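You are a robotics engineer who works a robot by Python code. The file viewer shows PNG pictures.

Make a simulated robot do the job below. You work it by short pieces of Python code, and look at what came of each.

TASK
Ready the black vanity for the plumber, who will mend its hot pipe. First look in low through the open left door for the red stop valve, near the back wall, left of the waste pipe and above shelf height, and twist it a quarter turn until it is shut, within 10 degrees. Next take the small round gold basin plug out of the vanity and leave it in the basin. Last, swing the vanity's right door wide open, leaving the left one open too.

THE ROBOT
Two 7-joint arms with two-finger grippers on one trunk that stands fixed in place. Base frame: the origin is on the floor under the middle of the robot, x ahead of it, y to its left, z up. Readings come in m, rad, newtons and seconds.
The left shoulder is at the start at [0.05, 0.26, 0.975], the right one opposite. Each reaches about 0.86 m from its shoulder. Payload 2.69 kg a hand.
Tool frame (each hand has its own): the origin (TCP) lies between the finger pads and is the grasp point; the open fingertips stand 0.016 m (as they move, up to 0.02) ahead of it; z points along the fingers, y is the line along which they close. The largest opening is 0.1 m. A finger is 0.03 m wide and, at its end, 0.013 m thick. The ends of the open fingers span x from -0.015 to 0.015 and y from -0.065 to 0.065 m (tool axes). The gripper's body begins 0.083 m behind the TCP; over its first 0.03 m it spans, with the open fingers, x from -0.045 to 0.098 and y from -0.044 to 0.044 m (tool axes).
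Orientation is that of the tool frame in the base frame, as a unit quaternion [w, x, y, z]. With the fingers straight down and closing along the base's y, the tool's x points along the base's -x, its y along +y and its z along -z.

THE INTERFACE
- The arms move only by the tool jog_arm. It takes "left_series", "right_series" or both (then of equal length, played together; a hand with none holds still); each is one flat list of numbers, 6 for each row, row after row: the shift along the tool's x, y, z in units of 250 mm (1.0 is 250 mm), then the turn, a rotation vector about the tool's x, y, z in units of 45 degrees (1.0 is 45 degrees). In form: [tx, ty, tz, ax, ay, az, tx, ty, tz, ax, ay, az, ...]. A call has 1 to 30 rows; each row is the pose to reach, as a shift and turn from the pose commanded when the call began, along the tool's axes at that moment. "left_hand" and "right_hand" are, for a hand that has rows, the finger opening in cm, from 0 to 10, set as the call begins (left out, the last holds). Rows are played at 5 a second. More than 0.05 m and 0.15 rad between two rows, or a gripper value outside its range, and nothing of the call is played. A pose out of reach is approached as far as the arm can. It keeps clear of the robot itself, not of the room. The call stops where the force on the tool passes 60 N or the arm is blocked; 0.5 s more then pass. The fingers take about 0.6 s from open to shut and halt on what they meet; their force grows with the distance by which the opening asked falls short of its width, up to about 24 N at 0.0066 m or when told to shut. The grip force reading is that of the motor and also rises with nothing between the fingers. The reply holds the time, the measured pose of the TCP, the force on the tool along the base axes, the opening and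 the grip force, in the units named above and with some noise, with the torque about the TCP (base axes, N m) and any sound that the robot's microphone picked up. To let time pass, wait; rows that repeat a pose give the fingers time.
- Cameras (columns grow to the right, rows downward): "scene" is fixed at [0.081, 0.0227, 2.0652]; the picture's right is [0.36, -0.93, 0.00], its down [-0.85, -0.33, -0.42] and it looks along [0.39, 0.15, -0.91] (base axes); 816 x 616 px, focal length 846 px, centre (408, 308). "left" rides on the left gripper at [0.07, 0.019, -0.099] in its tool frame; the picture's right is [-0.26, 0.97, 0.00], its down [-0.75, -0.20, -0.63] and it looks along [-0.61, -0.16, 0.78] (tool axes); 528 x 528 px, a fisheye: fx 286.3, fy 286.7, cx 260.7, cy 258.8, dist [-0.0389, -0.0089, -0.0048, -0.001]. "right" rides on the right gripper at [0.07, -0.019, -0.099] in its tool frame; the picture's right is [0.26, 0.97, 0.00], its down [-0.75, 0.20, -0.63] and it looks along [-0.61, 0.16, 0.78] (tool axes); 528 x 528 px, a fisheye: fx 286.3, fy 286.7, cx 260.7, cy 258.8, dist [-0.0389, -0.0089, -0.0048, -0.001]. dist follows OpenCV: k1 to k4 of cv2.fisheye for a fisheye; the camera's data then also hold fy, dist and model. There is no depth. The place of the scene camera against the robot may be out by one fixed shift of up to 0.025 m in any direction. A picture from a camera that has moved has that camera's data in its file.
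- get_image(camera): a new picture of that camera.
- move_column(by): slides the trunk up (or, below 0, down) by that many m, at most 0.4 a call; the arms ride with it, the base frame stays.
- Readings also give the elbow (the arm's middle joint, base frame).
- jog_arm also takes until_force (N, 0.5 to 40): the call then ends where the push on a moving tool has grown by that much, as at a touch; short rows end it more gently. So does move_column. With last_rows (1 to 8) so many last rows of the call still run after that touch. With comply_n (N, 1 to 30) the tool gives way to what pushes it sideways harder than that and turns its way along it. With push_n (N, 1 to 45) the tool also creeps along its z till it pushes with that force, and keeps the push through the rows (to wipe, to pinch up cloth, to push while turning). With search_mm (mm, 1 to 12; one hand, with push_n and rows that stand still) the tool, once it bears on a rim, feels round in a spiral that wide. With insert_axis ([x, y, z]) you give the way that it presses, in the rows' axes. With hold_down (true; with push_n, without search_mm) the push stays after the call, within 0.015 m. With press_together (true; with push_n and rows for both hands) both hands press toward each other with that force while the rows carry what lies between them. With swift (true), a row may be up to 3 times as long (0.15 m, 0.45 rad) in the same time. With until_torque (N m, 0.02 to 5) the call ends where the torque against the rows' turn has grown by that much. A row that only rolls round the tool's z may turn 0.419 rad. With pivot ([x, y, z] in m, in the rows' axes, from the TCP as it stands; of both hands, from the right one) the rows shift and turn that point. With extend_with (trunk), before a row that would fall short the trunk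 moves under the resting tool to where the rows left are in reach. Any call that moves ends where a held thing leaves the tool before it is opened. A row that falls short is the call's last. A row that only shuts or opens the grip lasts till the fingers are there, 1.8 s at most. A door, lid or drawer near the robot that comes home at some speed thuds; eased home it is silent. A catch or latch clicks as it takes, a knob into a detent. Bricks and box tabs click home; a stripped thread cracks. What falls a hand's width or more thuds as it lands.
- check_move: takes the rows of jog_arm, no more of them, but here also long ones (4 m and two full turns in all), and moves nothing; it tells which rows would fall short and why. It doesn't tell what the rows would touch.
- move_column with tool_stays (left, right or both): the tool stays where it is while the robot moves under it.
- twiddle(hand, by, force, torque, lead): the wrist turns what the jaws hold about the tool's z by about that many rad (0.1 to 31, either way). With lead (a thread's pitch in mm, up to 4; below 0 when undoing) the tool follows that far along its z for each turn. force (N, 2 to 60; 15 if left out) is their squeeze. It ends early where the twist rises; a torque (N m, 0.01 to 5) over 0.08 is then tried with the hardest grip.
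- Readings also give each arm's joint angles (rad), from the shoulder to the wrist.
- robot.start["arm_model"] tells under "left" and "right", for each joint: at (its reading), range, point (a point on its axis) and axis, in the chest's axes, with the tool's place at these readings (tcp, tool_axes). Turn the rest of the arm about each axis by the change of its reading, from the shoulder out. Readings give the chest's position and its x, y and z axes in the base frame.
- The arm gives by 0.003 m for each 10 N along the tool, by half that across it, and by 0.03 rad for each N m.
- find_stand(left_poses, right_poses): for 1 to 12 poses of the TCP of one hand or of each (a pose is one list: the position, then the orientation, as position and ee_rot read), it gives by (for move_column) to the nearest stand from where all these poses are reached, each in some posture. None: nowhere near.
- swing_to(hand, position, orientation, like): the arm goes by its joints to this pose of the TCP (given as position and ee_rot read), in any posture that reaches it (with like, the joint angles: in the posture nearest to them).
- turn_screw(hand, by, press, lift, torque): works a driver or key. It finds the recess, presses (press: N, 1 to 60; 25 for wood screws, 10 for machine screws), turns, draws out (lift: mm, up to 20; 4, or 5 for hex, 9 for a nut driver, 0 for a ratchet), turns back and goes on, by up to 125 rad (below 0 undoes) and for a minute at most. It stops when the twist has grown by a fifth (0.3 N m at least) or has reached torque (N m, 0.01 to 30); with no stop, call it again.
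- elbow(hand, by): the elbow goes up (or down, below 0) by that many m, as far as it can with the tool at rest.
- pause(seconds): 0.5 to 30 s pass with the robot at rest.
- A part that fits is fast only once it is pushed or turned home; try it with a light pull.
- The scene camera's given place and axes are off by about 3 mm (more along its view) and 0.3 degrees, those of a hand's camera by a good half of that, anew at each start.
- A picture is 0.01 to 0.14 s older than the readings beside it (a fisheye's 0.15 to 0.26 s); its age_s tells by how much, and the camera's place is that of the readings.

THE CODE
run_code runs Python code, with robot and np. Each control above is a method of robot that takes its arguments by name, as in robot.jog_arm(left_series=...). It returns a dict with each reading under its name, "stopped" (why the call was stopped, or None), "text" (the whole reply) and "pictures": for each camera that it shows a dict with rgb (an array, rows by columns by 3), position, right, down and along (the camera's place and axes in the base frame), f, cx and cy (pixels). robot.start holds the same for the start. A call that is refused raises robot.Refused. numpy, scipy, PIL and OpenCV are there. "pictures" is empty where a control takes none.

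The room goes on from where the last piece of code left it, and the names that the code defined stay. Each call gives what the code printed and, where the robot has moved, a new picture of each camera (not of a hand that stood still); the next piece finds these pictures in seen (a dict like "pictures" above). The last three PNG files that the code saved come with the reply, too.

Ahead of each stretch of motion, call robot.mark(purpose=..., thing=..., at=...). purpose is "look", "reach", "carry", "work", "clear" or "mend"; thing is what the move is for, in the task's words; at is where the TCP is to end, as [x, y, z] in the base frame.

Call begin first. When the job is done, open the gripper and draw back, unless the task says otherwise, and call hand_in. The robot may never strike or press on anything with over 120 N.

Request:
begin()

```text
The code runs in /workdir/runs/start0.
time_s: 0.0
left_position: [0.5209, 0.2605, 1.0796]
left_ee_rot: [-0.001, -0.001, 1.0, 0.0]
left_wrist_force: [-0.1, 0.4, -0.9]
left_wrist_torque: [0.05, 0.01, -0.01]
left_finger_gap: 0.1003
left_grip_force: 0.1
left_joint angles: [2.196, 0.576, -1.649, 1.171, 1.972, -2.011, 0.668]
left_elbow: [0.2826, 0.4227, 1.1389]
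right_position: [0.4408, 0.0651, 1.0793]
right_ee_rot: [0.0, -0.001, 1.0, 0.0]
right_wrist_force: [-0.6, 0.2, -0.1]
right_wrist_torque: [0.02, 0.03, -0.03]
right_finger_gap: 0.1002
right_grip_force: 0.1
right_joint angles: [2.096, -0.124, -1.3, 0.962, -1.22, 2.011, -1.906]
right_elbow: [0.325, -0.2019, 1.1416]
trunk travel left (down, up): [-0.033, 0.29]
chest position: [-0.0003, 0.0016, 0.9746]
chest axes: [[1.0, 0.0004, 0.0], [-0.0004, 1.0, 0.0], [0.0, 0.0, 1.0]]
at 0 s; pictures: scene, right, left
```

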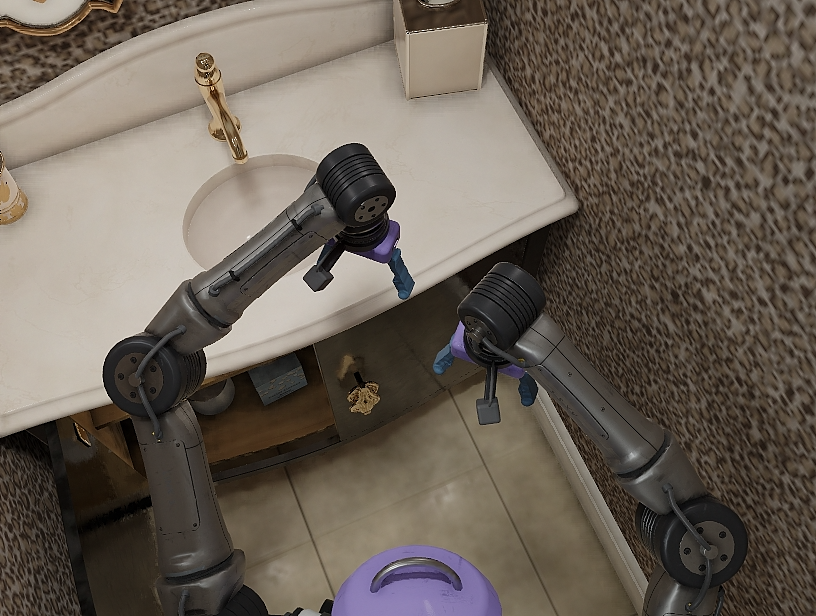

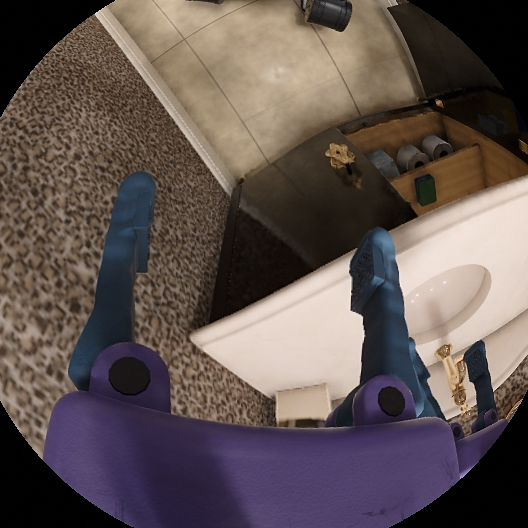

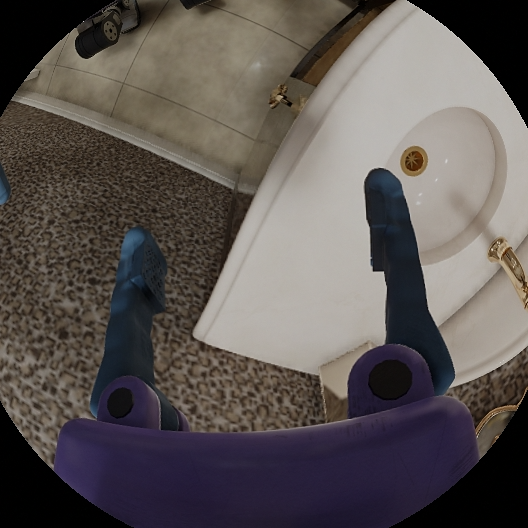

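```python
import cv2, json
from PIL import Image
S=robot.start
print(S.keys())
for k,v in S.items():
    if k not in('pictures','text'): print(k,v)
for k,p in S['pictures'].items():
    print(k,{a:b for a,b in p.items() if a!='rgb'})
    im=Image.fromarray(p['rgb']); im.resize((im.width*2,im.height*2),Image.LANCZOS).save(f'{k}0.png')
```

```text
dict_keys(['stopped', 'text', 'time_s', 'left_position', 'left_ee_rot', 'left_wrist_force', 'left_wrist_torque', 'left_finger_gap', 'left_grip_force', 'left_joint angles', 'left_elbow', 'right_position', 'right_ee_rot', 'right_wrist_force', 'right_wrist_torque', 'right_finger_gap', 'right_grip_force', 'right_joint angles', 'right_elbow', 'trunk travel left (down, up)', 'chest position', 'chest axes', 'pictures', 'arm_model'])
stopped None
time_s 0.0
left_position [0.5209, 0.2605, 1.0796]
left_ee_rot [-0.001, -0.001, 1.0, 0.0]
left_wrist_force [-0.1, 0.4, -0.9]
left_wrist_torque [0.05, 0.01, -0.01]
left_finger_gap 0.1003
left_grip_force 0.1
left_joint angles [2.196, 0.576, -1.649, 1.171, 1.972, -2.011, 0.668]
left_elbow [0.2826, 0.4227, 1.1389]
right_position [0.4408, 0.0651, 1.0793]
right_ee_rot [0.0, -0.001, 1.0, 0.0]
right_wrist_force [-0.6, 0.2, -0.1]
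right_wrist_torque [0.02, 0.03, -0.03]
right_finger_gap 0.1002
right_grip_force 0.1
right_joint angles [2.096, -0.124, -1.3, 0.962, -1.22, 2.011, -1.906]
right_elbow [0.325, -0.2019, 1.1416]
trunk travel left (down, up) [-0.033, 0.29]
chest position [-0.0003, 0.0016, 0.9746]
chest axes [[1.0, 0.0004, 0.0], [-0.0004, 1.0, 0.0], [0.0, 0.0, 1.0]]
arm_model {'left': {'at': [2.19528, 0.57544, -1.64864, 1.17181, 1.97292, -2.0101, 0.66794], 'range': [[-1.15192, 2.96706], [-0.40143, 2.56563], [-2.56563, 2.56563], [0.03491, 2.51327], [-2.86234, 2.86234], [-2.00713, 2.00713], [-3.00197, 3.00197]], 'point': [[0.05, 0.1914, 0.0], [0.05, 0.26, 0.0], [0.1174, 0.3139, 0.0486], [0.2843, 0.4229, 0.167], [0.366, 0.3821, 0.2175], [0.5209, 0.2604, 0.31], [0.5208, 0.2604, 0.255]], 'axis': [[0.0, -1.0, 0.0], [-0.5847, 0.0, 0.8112], [-0.6806, -0.5442, -0.4905], [0.5487, 0.0652, -0.8335], [-0.7118, 0.5593, -0.4248], [-0.6183, -0.786, 0.0011], [0.0011, 0.0006, 1.0]], 'slides': [False, False, False, False, False, False, False], 'tcp': [0.5206, 0.2603, 0.105], 'tool_axes': [[-1.0, -0.0015, 0.0011], [-0.0015, 1.0, -0.0006], [-0.0011, -0.0006, -1.0]]}, 'right': {'at': [2.09666, -0.12409, -1.30079, 0.96115, -1.22033, 2.00992, -1.9052], 'range': [[-1.15192, 2.96706], [-0.40143, 2.56563], [-2.56563, 2.56563], [0.03491, 2.51327], [-2.86234, 2.86234], [-2.00713, 2.00713], [-3.00197, 3.00197]], 'point': [[0.05, -0.1914, 0.0], [0.05, -0.26, 0.0], [0.135, -0.2477, 0.0493], [0.3285, -0.2, 0.1678], [0.3757, -0.1214, 0.2176], [0.4403, 0.0647, 0.3101], [0.4403, 0.0647, 0.2551]], 'axis': [[0.0, -1.0, 0.0], [0.502, 0.0, -0.8649], [0.8582, 0.1238, 0.4981], [-0.4552, -0.2647, 0.8501], [0.2969, 0.855, 0.4252], [-0.9447, 0.328, 0.0002], [-0.0001, 0.0001, -1.0]], 'slides': [False, False, False, False, False, False, False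], 'tcp': [0.4402, 0.0647, 0.1051], 'tool_axes': [[-1.0, -0.0002, 0.0001], [-0.0002, 1.0, 0.0001], [-0.0001, 0.0001, -1.0]]}}
scene {'position': array([0.081 , 0.0227, 2.0652]), 'right': array([ 0.3614, -0.9324,  0.    ]), 'down': array([-0.8472, -0.3284, -0.4176]), 'along': array([ 0.3893,  0.1509, -0.9086]), 'f': 846.2, 'cx': 408.0, 'cy': 308.0, 'age_s': 0.104}
right {'position': array([0.3702, 0.0464, 1.179 ]), 'right': array([-0.2592,  0.9658,  0.0016]), 'down': array([0.7504, 0.2003, 0.6298]), 'along': array([ 0.608 ,  0.1644, -0.7767]), 'f': 286.3, 'cx': 260.7, 'cy': 258.8, 'fy': 286.7, 'dist': array([-0.0389, -0.0089, -0.0048, -0.001 ]), 'model': 'fisheye', 'age_s': 0.178}
left {'position': array([0.4518, 0.2783, 1.1778]), 'right': array([ 2.572e-01,  9.664e-01, -8.000e-04]), 'down': array([ 0.7522, -0.1997,  0.6279]), 'along': array([ 0.6067, -0.1621, -0.7783]), 'f': 286.3, 'cx': 260.7, 'cy': 258.8, 'fy': 286.7, 'dist': array([-0.0389, -0.0089, -0.0048, -0.001 ]), 'model': 'fisheye', 'age_s': 0.175}
at 0 s; pictures: scene0.png, right0.png, left0.png
```

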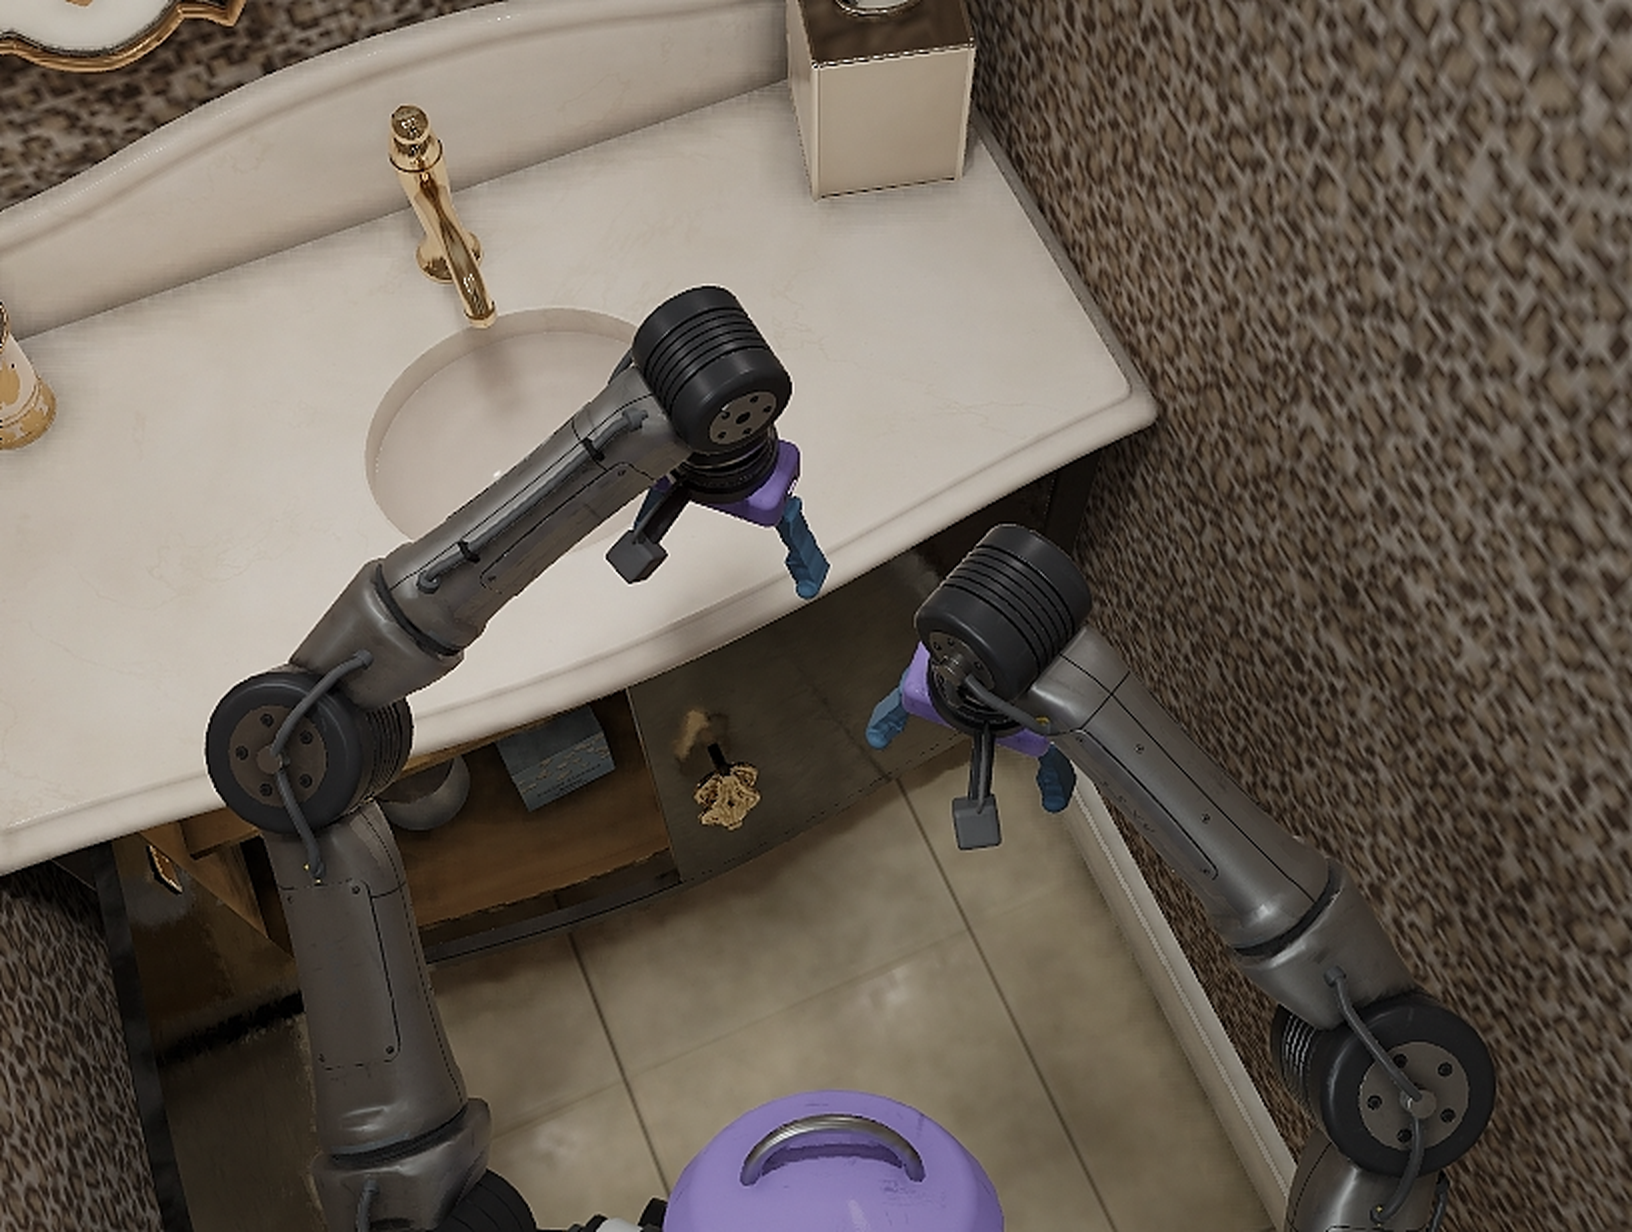

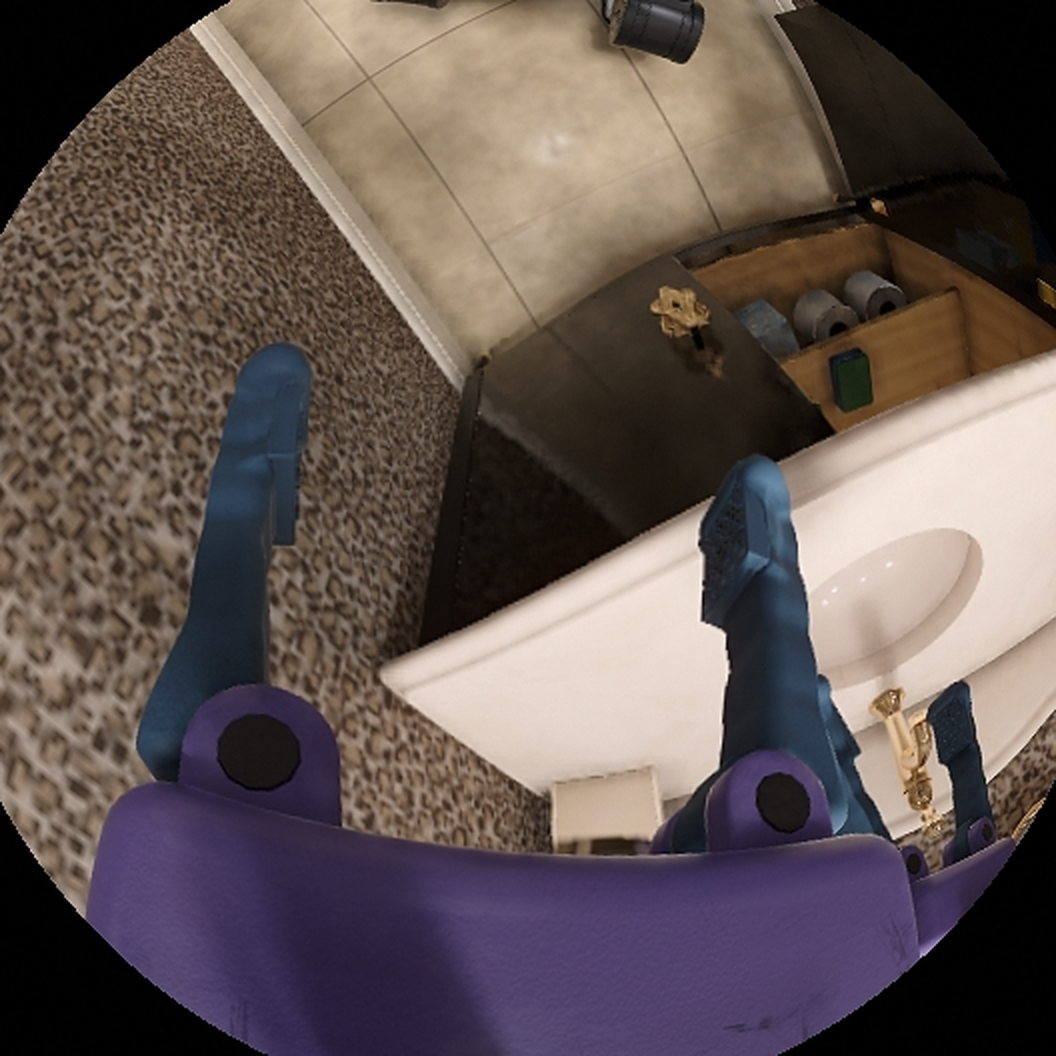

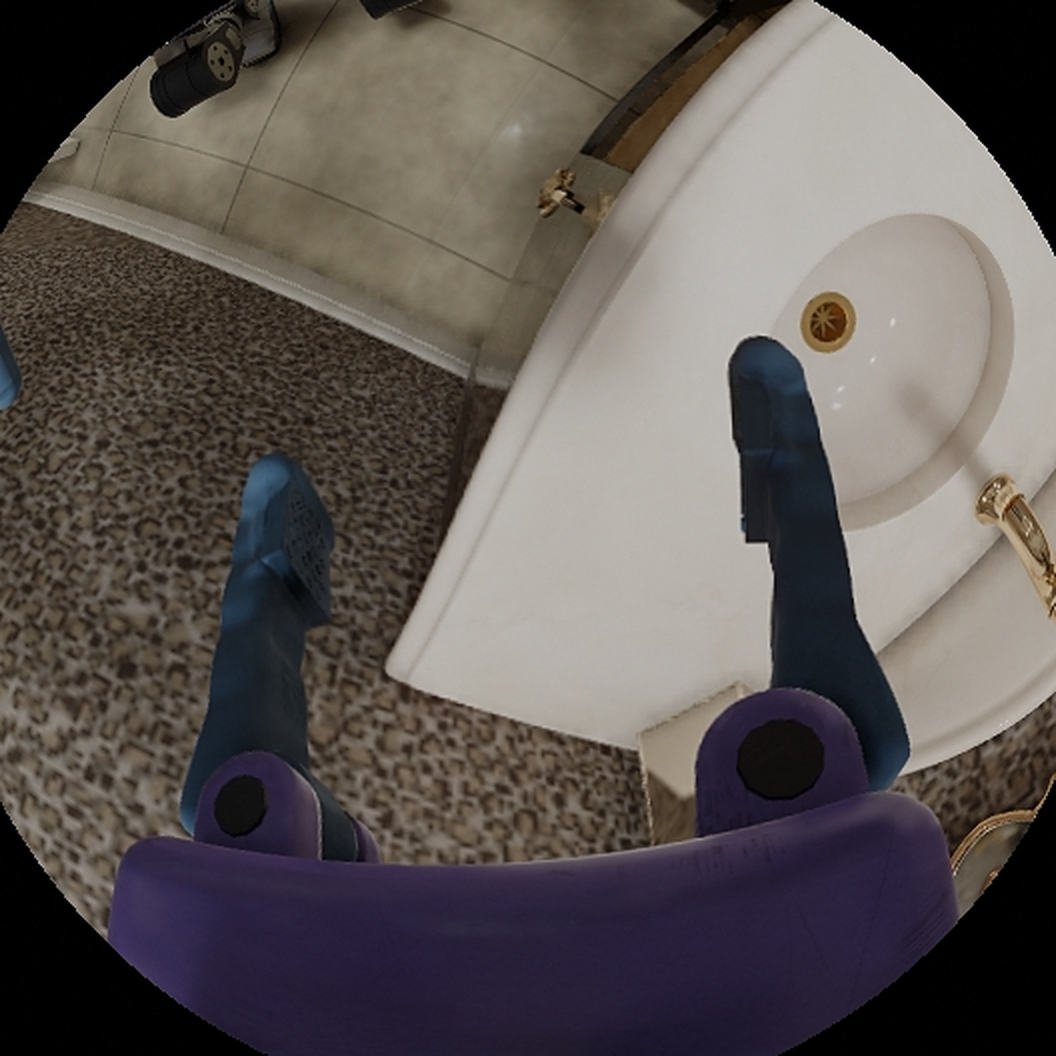

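```python
from scipy.spatial.transform import Rotation as Rot, Slerp
np.set_printoptions(precision=4,suppress=True,linewidth=150)
def ray(p,u,v):
    if p.get('model')=='fisheye':
        x=(u-p['cx'])/p['f']; y=(v-p['cy'])/p['fy']; td=np.hypot(x,y); k=p['dist']; t=td
        for _ in range(20):
            f=t*(1+k[0]*t**2+k[1]*t**4+k[2]*t**6+k[3]*t**8)-td
            df=1+3*k[0]*t**2+5*k[1]*t**4+7*k[2]*t**6+9*k[3]*t**8
            t-=f/df
        s=np.sin(t)/max(td,1e-9); d=np.array([x*s,y*s,np.cos(t)])
    else:
        d=np.array([(u-p['cx'])/p['f'],(v-p['cy'])/p['f'],1.])
    w=d[0]*np.array(p['right'])+d[1]*np.array(p['down'])+d[2]*np.array(p['along'])
    return np.array(p['position']),w/np.linalg.norm(w)
def proj(p,X):
    X=np.atleast_2d(X)-np.array(p['position'])
    x=X@p['right'];y=X@p['down'];z=X@p['along']
    if p.get('model')=='fisheye':
        r=np.hypot(x,y);t=np.arctan2(r,z);k=p['dist']
        td=t*(1+k[0]*t**2+k[1]*t**4+k[2]*t**6+k[3]*t**8)
        return np.c_[p['cx']+p['f']*td*x/np.maximum(r,1e-9),p['cy']+p['fy']*td*y/np.maximum(r,1e-9)]
    return np.c_[p['cx']+p['f']*x/z,p['cy']+p['f']*y/z]
def tri(obs):
    A=np.zeros((3,3));b=np.zeros(3);R=[ray(*o) for o in obs]
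    for o,d in R:
        M=np.eye(3)-np.outer(d,d);A+=M;b+=M@o
    X=np.linalg.solve(A,b)
    return X,[round(float(np.linalg.norm(np.cross(X-o,d))),4) for o,d in R]
def onz(p,u,v,z):
    o,d=ray(p,u,v);return o+d*(z-o[2])/d[2]
P0=S['pictures'];sc,r0,l0=P0['scene'],P0['right'],P0['left']
print('knob',tri([(sc,364,398),(r0,340,155),(l0,278,96)]))
print('corner',tri([(sc,578,206),(r0,191,333),(l0,194,333)]))
print('faucet tip',tri([(sc,241,160),(r0,444,350),(l0,498,247)]))
print('door bottom free corner',tri([(sc,340,441),(r0,337,128),(l0,291,76)]))
print('tile',tri([(sc,285,465),(r0,360,114),(l0,309,50)]))
print('box corner',tri([(sc,266,405),(r0,378,150)]))
for n,(u,v) in dict(t1=(285,465),t2=(331,596),t3=(448,388),t4=(545,610),skirt=(535,412),skirt2=(636,612)).items(): print(n,onz(sc,u,v,0))
def crop(p,box,s,name,gain=1.0,gamma=1.0):
    a=p['rgb'][box[1]:box[3],box[0]:box[2]].astype(float)/255
    a=np.clip(a*gain,0,1)**gamma
    im=Image.fromarray((a*255).astype(np.uint8)); im=im.resize((im.width*s,im.height*s),Image.BICUBIC); im.save(name)
crop(r0,(300,0,528,230),5,'a.png',1,0.6)
crop(sc,(0,300,420,616),3,'b.png',1,0.6)
```

```text
knob (array([0.53  , 0.2938, 0.51  ]), [0.0088, 0.0063, 0.0045])
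corner (array([0.8832, 0.0257, 0.8307]), [0.0078, 0.0064, 0.0071])
faucet tip (array([0.7187, 0.5652, 0.9218]), [0.0052, 0.0081, 0.0128])
door bottom free corner (array([0.5043, 0.3577, 0.214 ]), [0.009, 0.006, 0.0077])
tile (array([0.4241, 0.4561, 0.135 ]), [0.0112, 0.0105, 0.0074])
box corner (array([0.5304, 0.5503, 0.1852]), [0.0059, 0.0059])
t1 [0.4571 0.495  0.    ]
t2 [0.2148 0.2664 0.    ]
t3 [0.7918 0.1878 0.    ]
t4 [ 0.365  -0.2063  0.    ]
skirt [ 0.8112 -0.0405  0.    ]
skirt2 [ 0.4367 -0.4032  0.    ]
at 0 s; pictures: a.png, b.png
```

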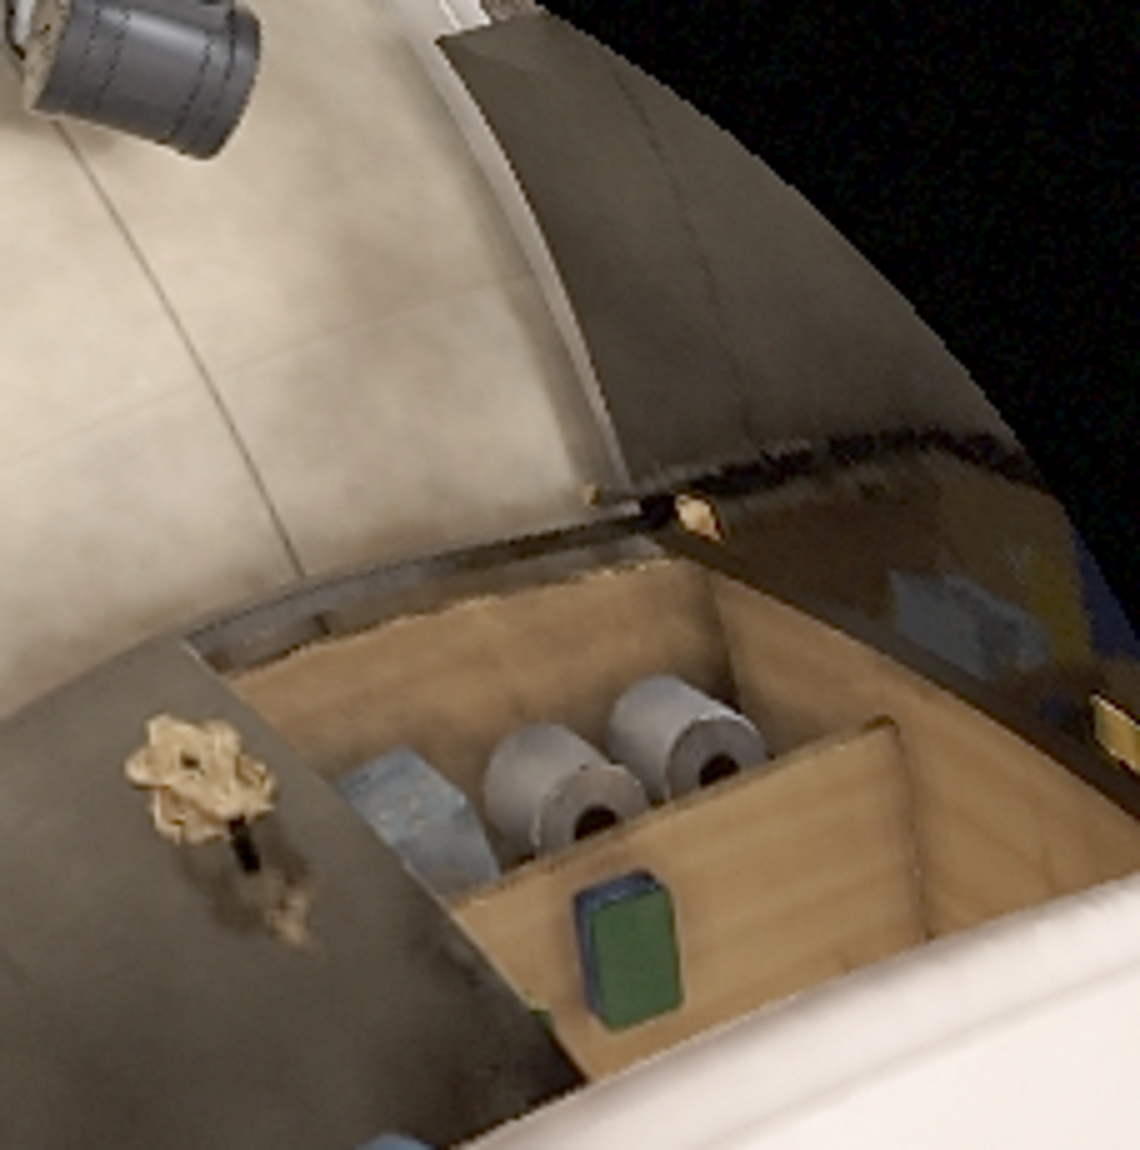

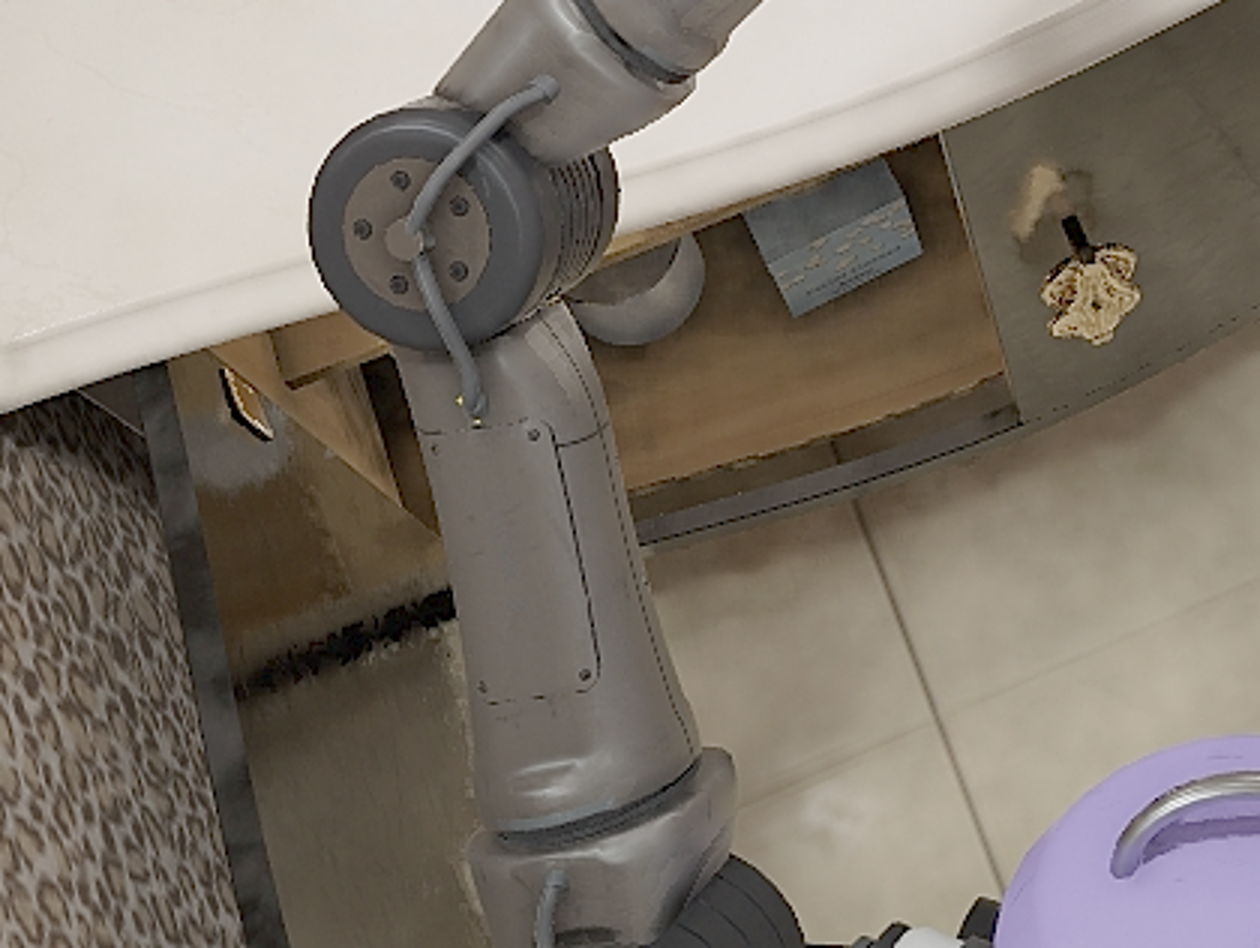

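```python
from PIL import ImageDraw
def crop(p,box,s,name=None,gain=1.0,gamma=1.0,step=10,pts=None):
    a=p['rgb'][box[1]:box[3],box[0]:box[2]].astype(float)/255
    a=np.clip(a*gain,0,1)**gamma
    im=Image.fromarray((a*255).astype(np.uint8)); im=im.resize((im.width*s,im.height*s),Image.BICUBIC)
    d=ImageDraw.Draw(im)
    if step:
        for u in range(-(-box[0]//step)*step,box[2],step):
            x=(u-box[0]+.5)*s; d.line([x,0,x,8],fill=(0,255,0)); d.text((x+2,8),str(u),fill=(0,255,0))
            for v in range(-(-box[1]//step)*step,box[3],step):
                y=(v-box[1]+.5)*s; d.point([x,y],fill=(0,255,0))
        for v in range(-(-box[1]//step)*step,box[3],step):
            y=(v-box[1]+.5)*s; d.line([0,y,8,y],fill=(0,255,0)); d.text((10,y-5),str(v),fill=(0,255,0))
    if pts is not None:
        for u,v in proj(p,pts):
            x=(u-box[0]+.5)*s;y=(v-box[1]+.5)*s; d.ellipse([x-2,y-2,x+2,y+2],outline=(0,255,255))
    if name: im.save(name)
    return im
def mosaic(ims,name,cols=3):
    w=max(i.width for i in ims);h=max(i.height for i in ims);rows=-(-len(ims)//cols)
    M=Image.new('RGB',(w*cols,h*rows))
    for k,i in enumerate(ims): M.paste(i,((k%cols)*w,(k//cols)*h))
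    M.save(name)
def around(p,u,v,r=25,s=8,**k): return crop(p,(max(u-r,0),max(v-r,0),u+r,v+r),s,**k)
mosaic([around(sc,364,398,gamma=.7),around(r0,340,155),around(l0,278,96,gamma=.7),around(sc,578,206),around(r0,191,333),around(l0,194,333),around(sc,340,441,gamma=.6),around(r0,337,128,gamma=.7),around(l0,291,76,gamma=.6)],'a.png')
mosaic([around(sc,402,280,r=30),around(sc,440,362,r=30),around(sc,528,392,r=30),around(sc,408,95,r=30),around(r0,325,388,r=30),around(l0,370,345,r=30)],'b.png')
```

```text
at 0 s; pictures: a.png, b.png
```

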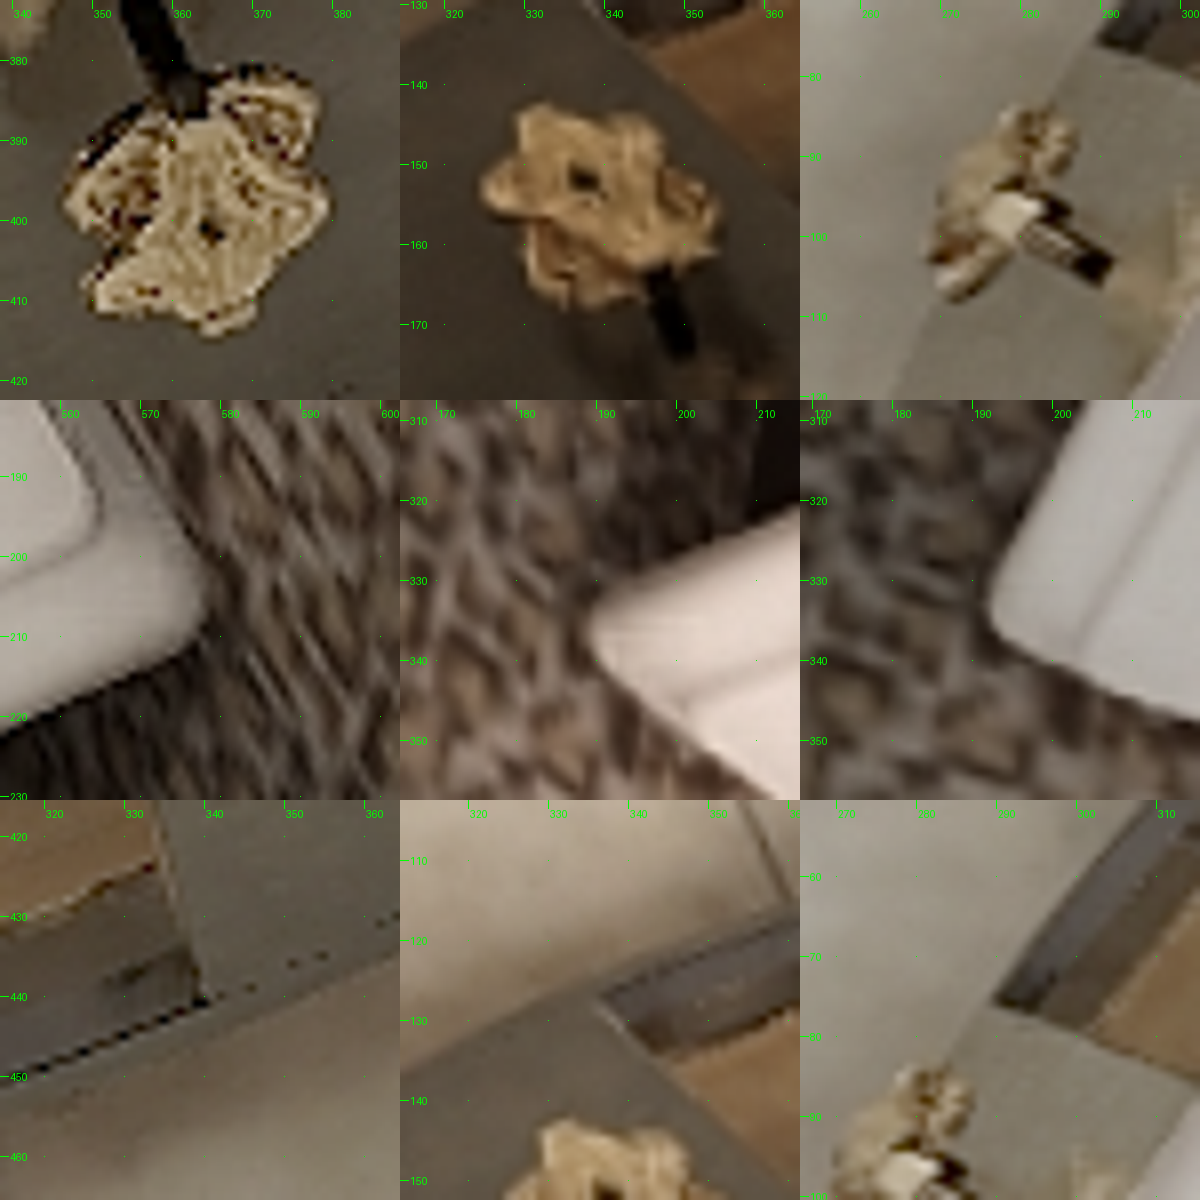

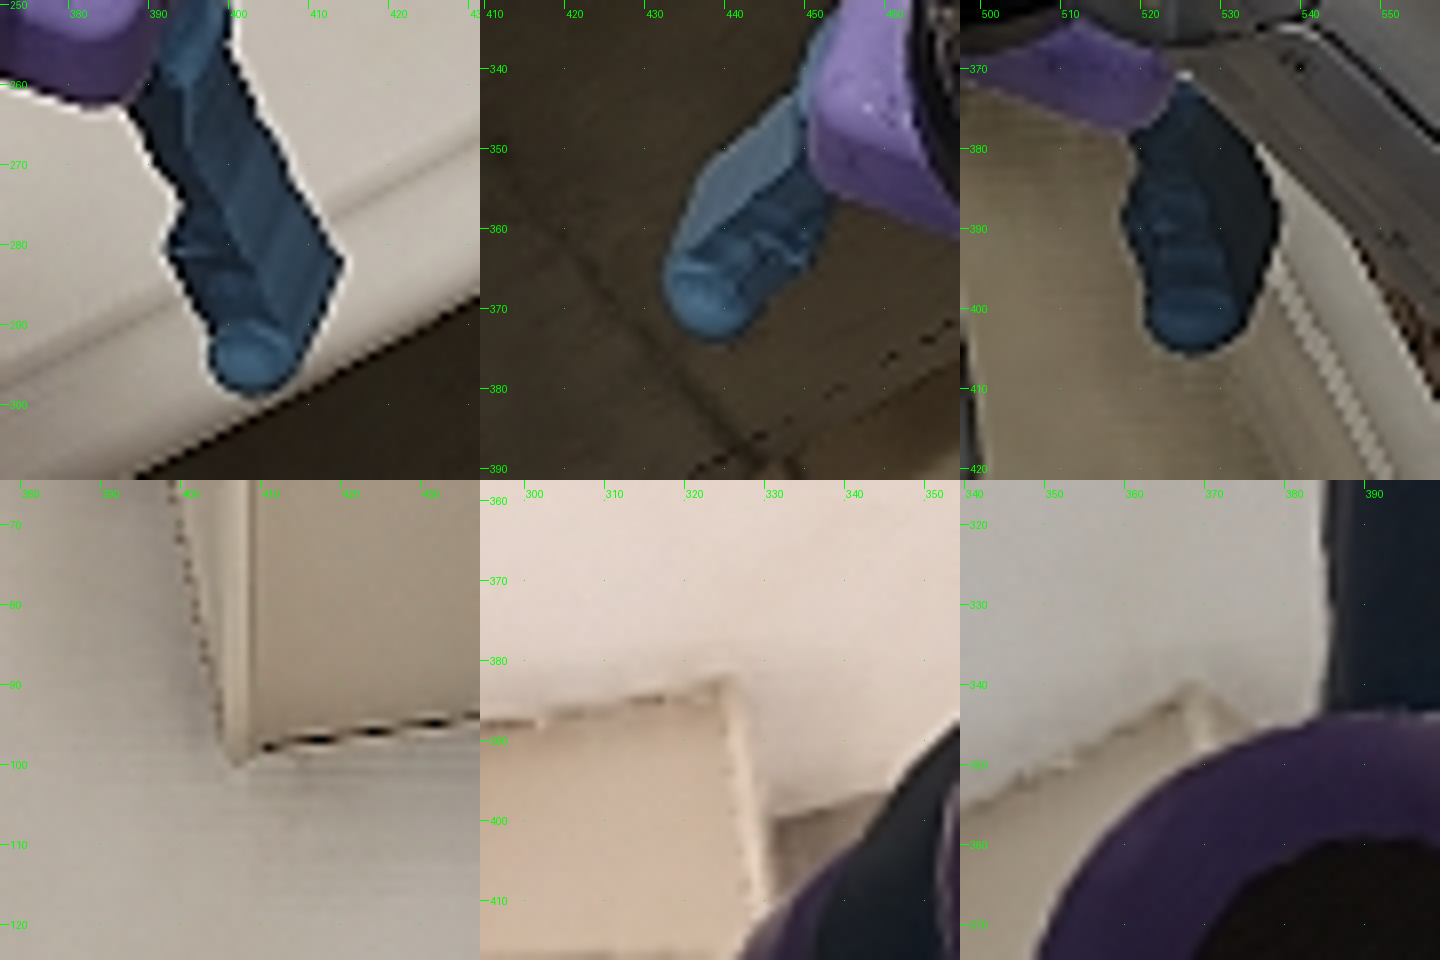

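```python
from scipy.optimize import least_squares
M=[((578.5,206),(189.3,337),(192.3,334)),((340,441),(336.5,128),(290,75.5)),((407.5,100),(325.5,382.5),(369,340)),((356,372),(350,173),(290,104.5))]
tips=[((403,294),[0.5209-0.009,0.2605-0.0575,1.0796-0.009]),((438.5,368),[0.4408-0.009,0.0651+0.0575,1.0793-0.009]),((526.5,400.5),[0.4408-0.009,0.0651-0.0575,1.0793-0.009])]
def res(x):
    s=dict(sc);s['position']=sc['position']+x[:3];r=[]
    for k,m in enumerate(M):
        X=x[3+3*k:6+3*k]
        r+=list(proj(s,X)[0]-m[0])+list(proj(r0,X)[0]-m[1])+list(proj(l0,X)[0]-m[2])
    for uv,X in tips: r+=list((proj(s,X)[0]-uv)*0.5)
    r+=list(x[:3]/0.02)
    return r
x0=np.r_[0,0,0,np.concatenate([tri([(sc,*m[0]),(r0,*m[1]),(l0,*m[2])])[0] for m in M])]
sol=least_squares(res,x0);print(sol.x[:3],sol.x[3:].reshape(-1,3),np.round(sol.fun,1))
DSC=sol.x[:3]
def fix(p):
    s=dict(p);s['position']=np.array(P0['scene']['position'])+DSC;return s
s0=fix(sc)
t=[onz(s0,*uv,0) for uv in [(285,465),(331,596),(448,388),(545,610)]]
print(np.degrees(np.arctan2(*(t[0]-t[1])[[1,0]])),np.degrees(np.arctan2(*(t[2]-t[3])[[1,0]])))
TH=np.radians(43.0)
RW=Rot.from_euler('z',TH).as_matrix()  # room->base
def toR(X): return np.asarray(X)@RW
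def toB(X): return np.asarray(X)@RW.T
print('room coords',toR(sol.x[3:].reshape(-1,3)))
def T(*o):
    X,e=tri(o);return toR(X),e
print('knob centre',T((s0,364.5,401),(r0,337.5,151.7)))
print('shelf front left top',T((s0,95,427),(r0,478,144)))
print('floor front at door',T((s0,333,423.5),(r0,345.5,135)))
print('box',T((s0,264,405),(r0,380,149)))
print('hinge',T((s0,89,444),(r0,519,141)))
print('drain/basin', toR(onz(s0,183,225,.85)),toR(onz(s0,270,153,.85)))
for uv in [(0,437),(50,424),(210,381),(312,343),(400,302),(460,270),(578,212)]: print('edge',toR(onz(s0,*uv,.82)))
for uv in [(52,424),(68,520),(88,614)]: print('ldoor top',toR(onz(s0,*uv,.80)))
for uv in [(388,8),(426,98)]: print('ldoor bottom',toR(onz(r0,*uv,.21)))
for uv in [(535,412),(636,612)]: print('skirt',toR(onz(s0,*uv,0)))
print('shoulders',toR([.05,.26,.975]),toR([.05,-.26,.975]),'hands',toR(S['left_position']),toR(S['right_position']),'elbows',toR(S['left_elbow']),toR(S['right_elbow']))
```

```text
[-0.0149  0.0014 -0.    ] [[0.8649 0.0276 0.8477]
 [0.5028 0.3609 0.1892]
 [0.9527 0.3699 0.869 ]
 [0.5483 0.3162 0.5612]] [-0.1  0.9 -0.4 -0.4  0.9  1.2 -0.7  0.1  0.1 -0.  -0.8  0.9 -0.7 -0.2 -0.1 -0.4 -0.6  0.3  0.1  1.4  0.5  1.   0.2  0.8  0.3 -1.1  0.8 -0.8  0.6
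 -1.2 -0.7  0.1 -0. ]
43.33293398130609 42.7184723740333
room coords [[ 0.6514 -0.5696  0.8477]
 [ 0.6139 -0.0789  0.1892]
 [ 0.9491 -0.3792  0.869 ]
 [ 0.6167 -0.1427  0.5612]]
knob centre (array([ 0.5842, -0.1435,  0.482 ]), [0.0015, 0.0015])
shelf front left top (array([0.7549, 0.3743, 0.4182]), [0.0019, 0.0019])
floor front at door (array([ 0.6208, -0.0757,  0.2911]), [0.005, 0.005])
box (array([0.7651, 0.0554, 0.1696]), [0.0016, 0.0016])
hinge (array([0.6129, 0.3201, 0.7034]), [0.0008, 0.0008])
drain/basin [0.862  0.0546 0.85  ] [ 0.9451 -0.1232  0.85  ]
edge [0.626  0.4131 0.82  ]
edge [0.6182 0.3386 0.82  ]
edge [0.5945 0.0928 0.82  ]
edge [ 0.5959 -0.0757  0.82  ]
edge [ 0.6108 -0.232   0.82  ]
edge [ 0.6283 -0.3456  0.82  ]
edge [ 0.6557 -0.5768  0.82  ]
ldoor top [0.6259 0.3416 0.8   ]
ldoor top [0.4714 0.3502 0.8   ]
ldoor top [0.3312 0.3523 0.8   ]
ldoor bottom [0.2304 0.3129 0.21  ]
ldoor bottom [0.6119 0.3064 0.21  ]
skirt [ 0.5557 -0.5717  0.    ]
skirt [ 0.0345 -0.5815  0.    ]
shoulders [0.2139 0.1561 0.975 ] [-0.1408 -0.2243  0.975 ] hands [ 0.5586 -0.1647  1.0796] [ 0.3668 -0.253   1.0793] elbows [0.495  0.1164 1.1389] [ 0.1    -0.3693  1.1416]
at 0 s; pictures: none, as the robot has not moved
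```

```python
AM=S['arm_model']
def rotm(ax,t):
    K=np.array([[0,-ax[2],ax[1]],[ax[2],0,-ax[0]],[-ax[1],ax[0],0]]);return np.eye(3)+np.sin(t)*K+(1-np.cos(t))*K@K
AMn={h:{k:np.array(v) for k,v in AM[h].items()} for h in AM}
for h in AMn: AMn[h]['axis']=AMn[h]['axis']/np.linalg.norm(AMn[h]['axis'],axis=1)[:,None]
def fk(h,q,cz=0.9746):
    m=AMn[h];R=np.eye(3);t=np.array([0,0.0,cz]);pts=[];axs=[]
    for i in range(7):
        p=m['point'][i];pts.append(R@p+t);axs.append(R@m['axis'][i])
        Ri=rotm(m['axis'][i],q[i]-m['at'][i]);t=t+R@(p-Ri@p);R=R@Ri
    return R@m['tcp']+t,R@m['tool_axes'].T,np.array(pts),np.array(axs)
for h in AMn:
    o=fk(h,np.zeros(7),0);print(h,o[0],'\n',o[1],'\n',o[2],'\n',o[3])
def Q2R(q): return Rot.from_quat([q[1],q[2],q[3],q[0]]).as_matrix()
def R2Q(R):
    q=Rot.from_matrix(R).as_quat();return [float(q[3]),float(q[0]),float(q[1]),float(q[2])]
def ori(yaw,pitch,roll):
    # room frame: tool z along +a, turned by yaw (left +), pitched down by pitch; tool x up at roll 0; roll about tool z
    R0=np.array([[0,0,1],[0,-1,0],[1,0,0]],float)
    return RW@Rot.from_euler('ZY',[yaw,pitch],degrees=True).as_matrix()@R0@Rot.from_euler('z',roll,degrees=True).as_matrix()
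for a in (0.85,0.9,0.95,1.0):
  for z in (0.5,0.6):
    r=robot.find_stand(left_poses=[list(map(float,toB([a,0.1,z])))+R2Q(ori(0,25,0))]);print(a,z,r['text'][:200])
```

```text
left [ 0.05    0.26   -0.8551] 
 [[-1.     -0.0002  0.0001]
 [-0.0002  1.     -0.    ]
 [-0.0001 -0.     -1.    ]] 
 [[ 0.05    0.1914  0.    ]
 [ 0.05    0.26    0.    ]
 [ 0.05    0.26   -0.099 ]
 [ 0.07    0.26   -0.33  ]
 [ 0.05    0.26   -0.4325]
 [ 0.0501  0.26   -0.6501]
 [ 0.0501  0.26   -0.7051]] 
 [[ 0.     -1.      0.    ]
 [ 1.      0.      0.0001]
 [-0.     -0.      1.    ]
 [ 0.0001 -1.     -0.0001]
 [-0.     -0.0001  1.    ]
 [ 0.0001 -1.     -0.    ]
 [-0.0001  0.      1.    ]]
right [ 0.05   -0.26   -0.8551] 
 [[-1.      0.0001  0.0002]
 [ 0.0001  1.      0.0002]
 [-0.0002  0.0002 -1.    ]] 
 [[ 0.05   -0.1914  0.    ]
 [ 0.05   -0.26    0.    ]
 [ 0.05   -0.26   -0.099 ]
 [ 0.07   -0.26   -0.33  ]
 [ 0.0499 -0.26   -0.4324]
 [ 0.05   -0.26   -0.6501]
 [ 0.05   -0.26   -0.7051]] 
 [[ 0.     -1.      0.    ]
 [-1.      0.     -0.    ]
 [ 0.      0.     -1.    ]
 [-0.     -1.     -0.    ]
 [ 0.0002  0.     -1.    ]
 [-0.0001 -1.     -0.0001]
 [ 0.0002  0.0002 -1.    ]]
0.85 0.5 by: 0.0
0.85 0.6 by: 0.0
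0.9 0.5 by: None
0.9 0.6 by: 0.0
0.95 0.5 by: None
0.95 0.6 by: None
1.0 0.5 by: None
1.0 0.6 by: None
at 0 s; pictures: scene
```

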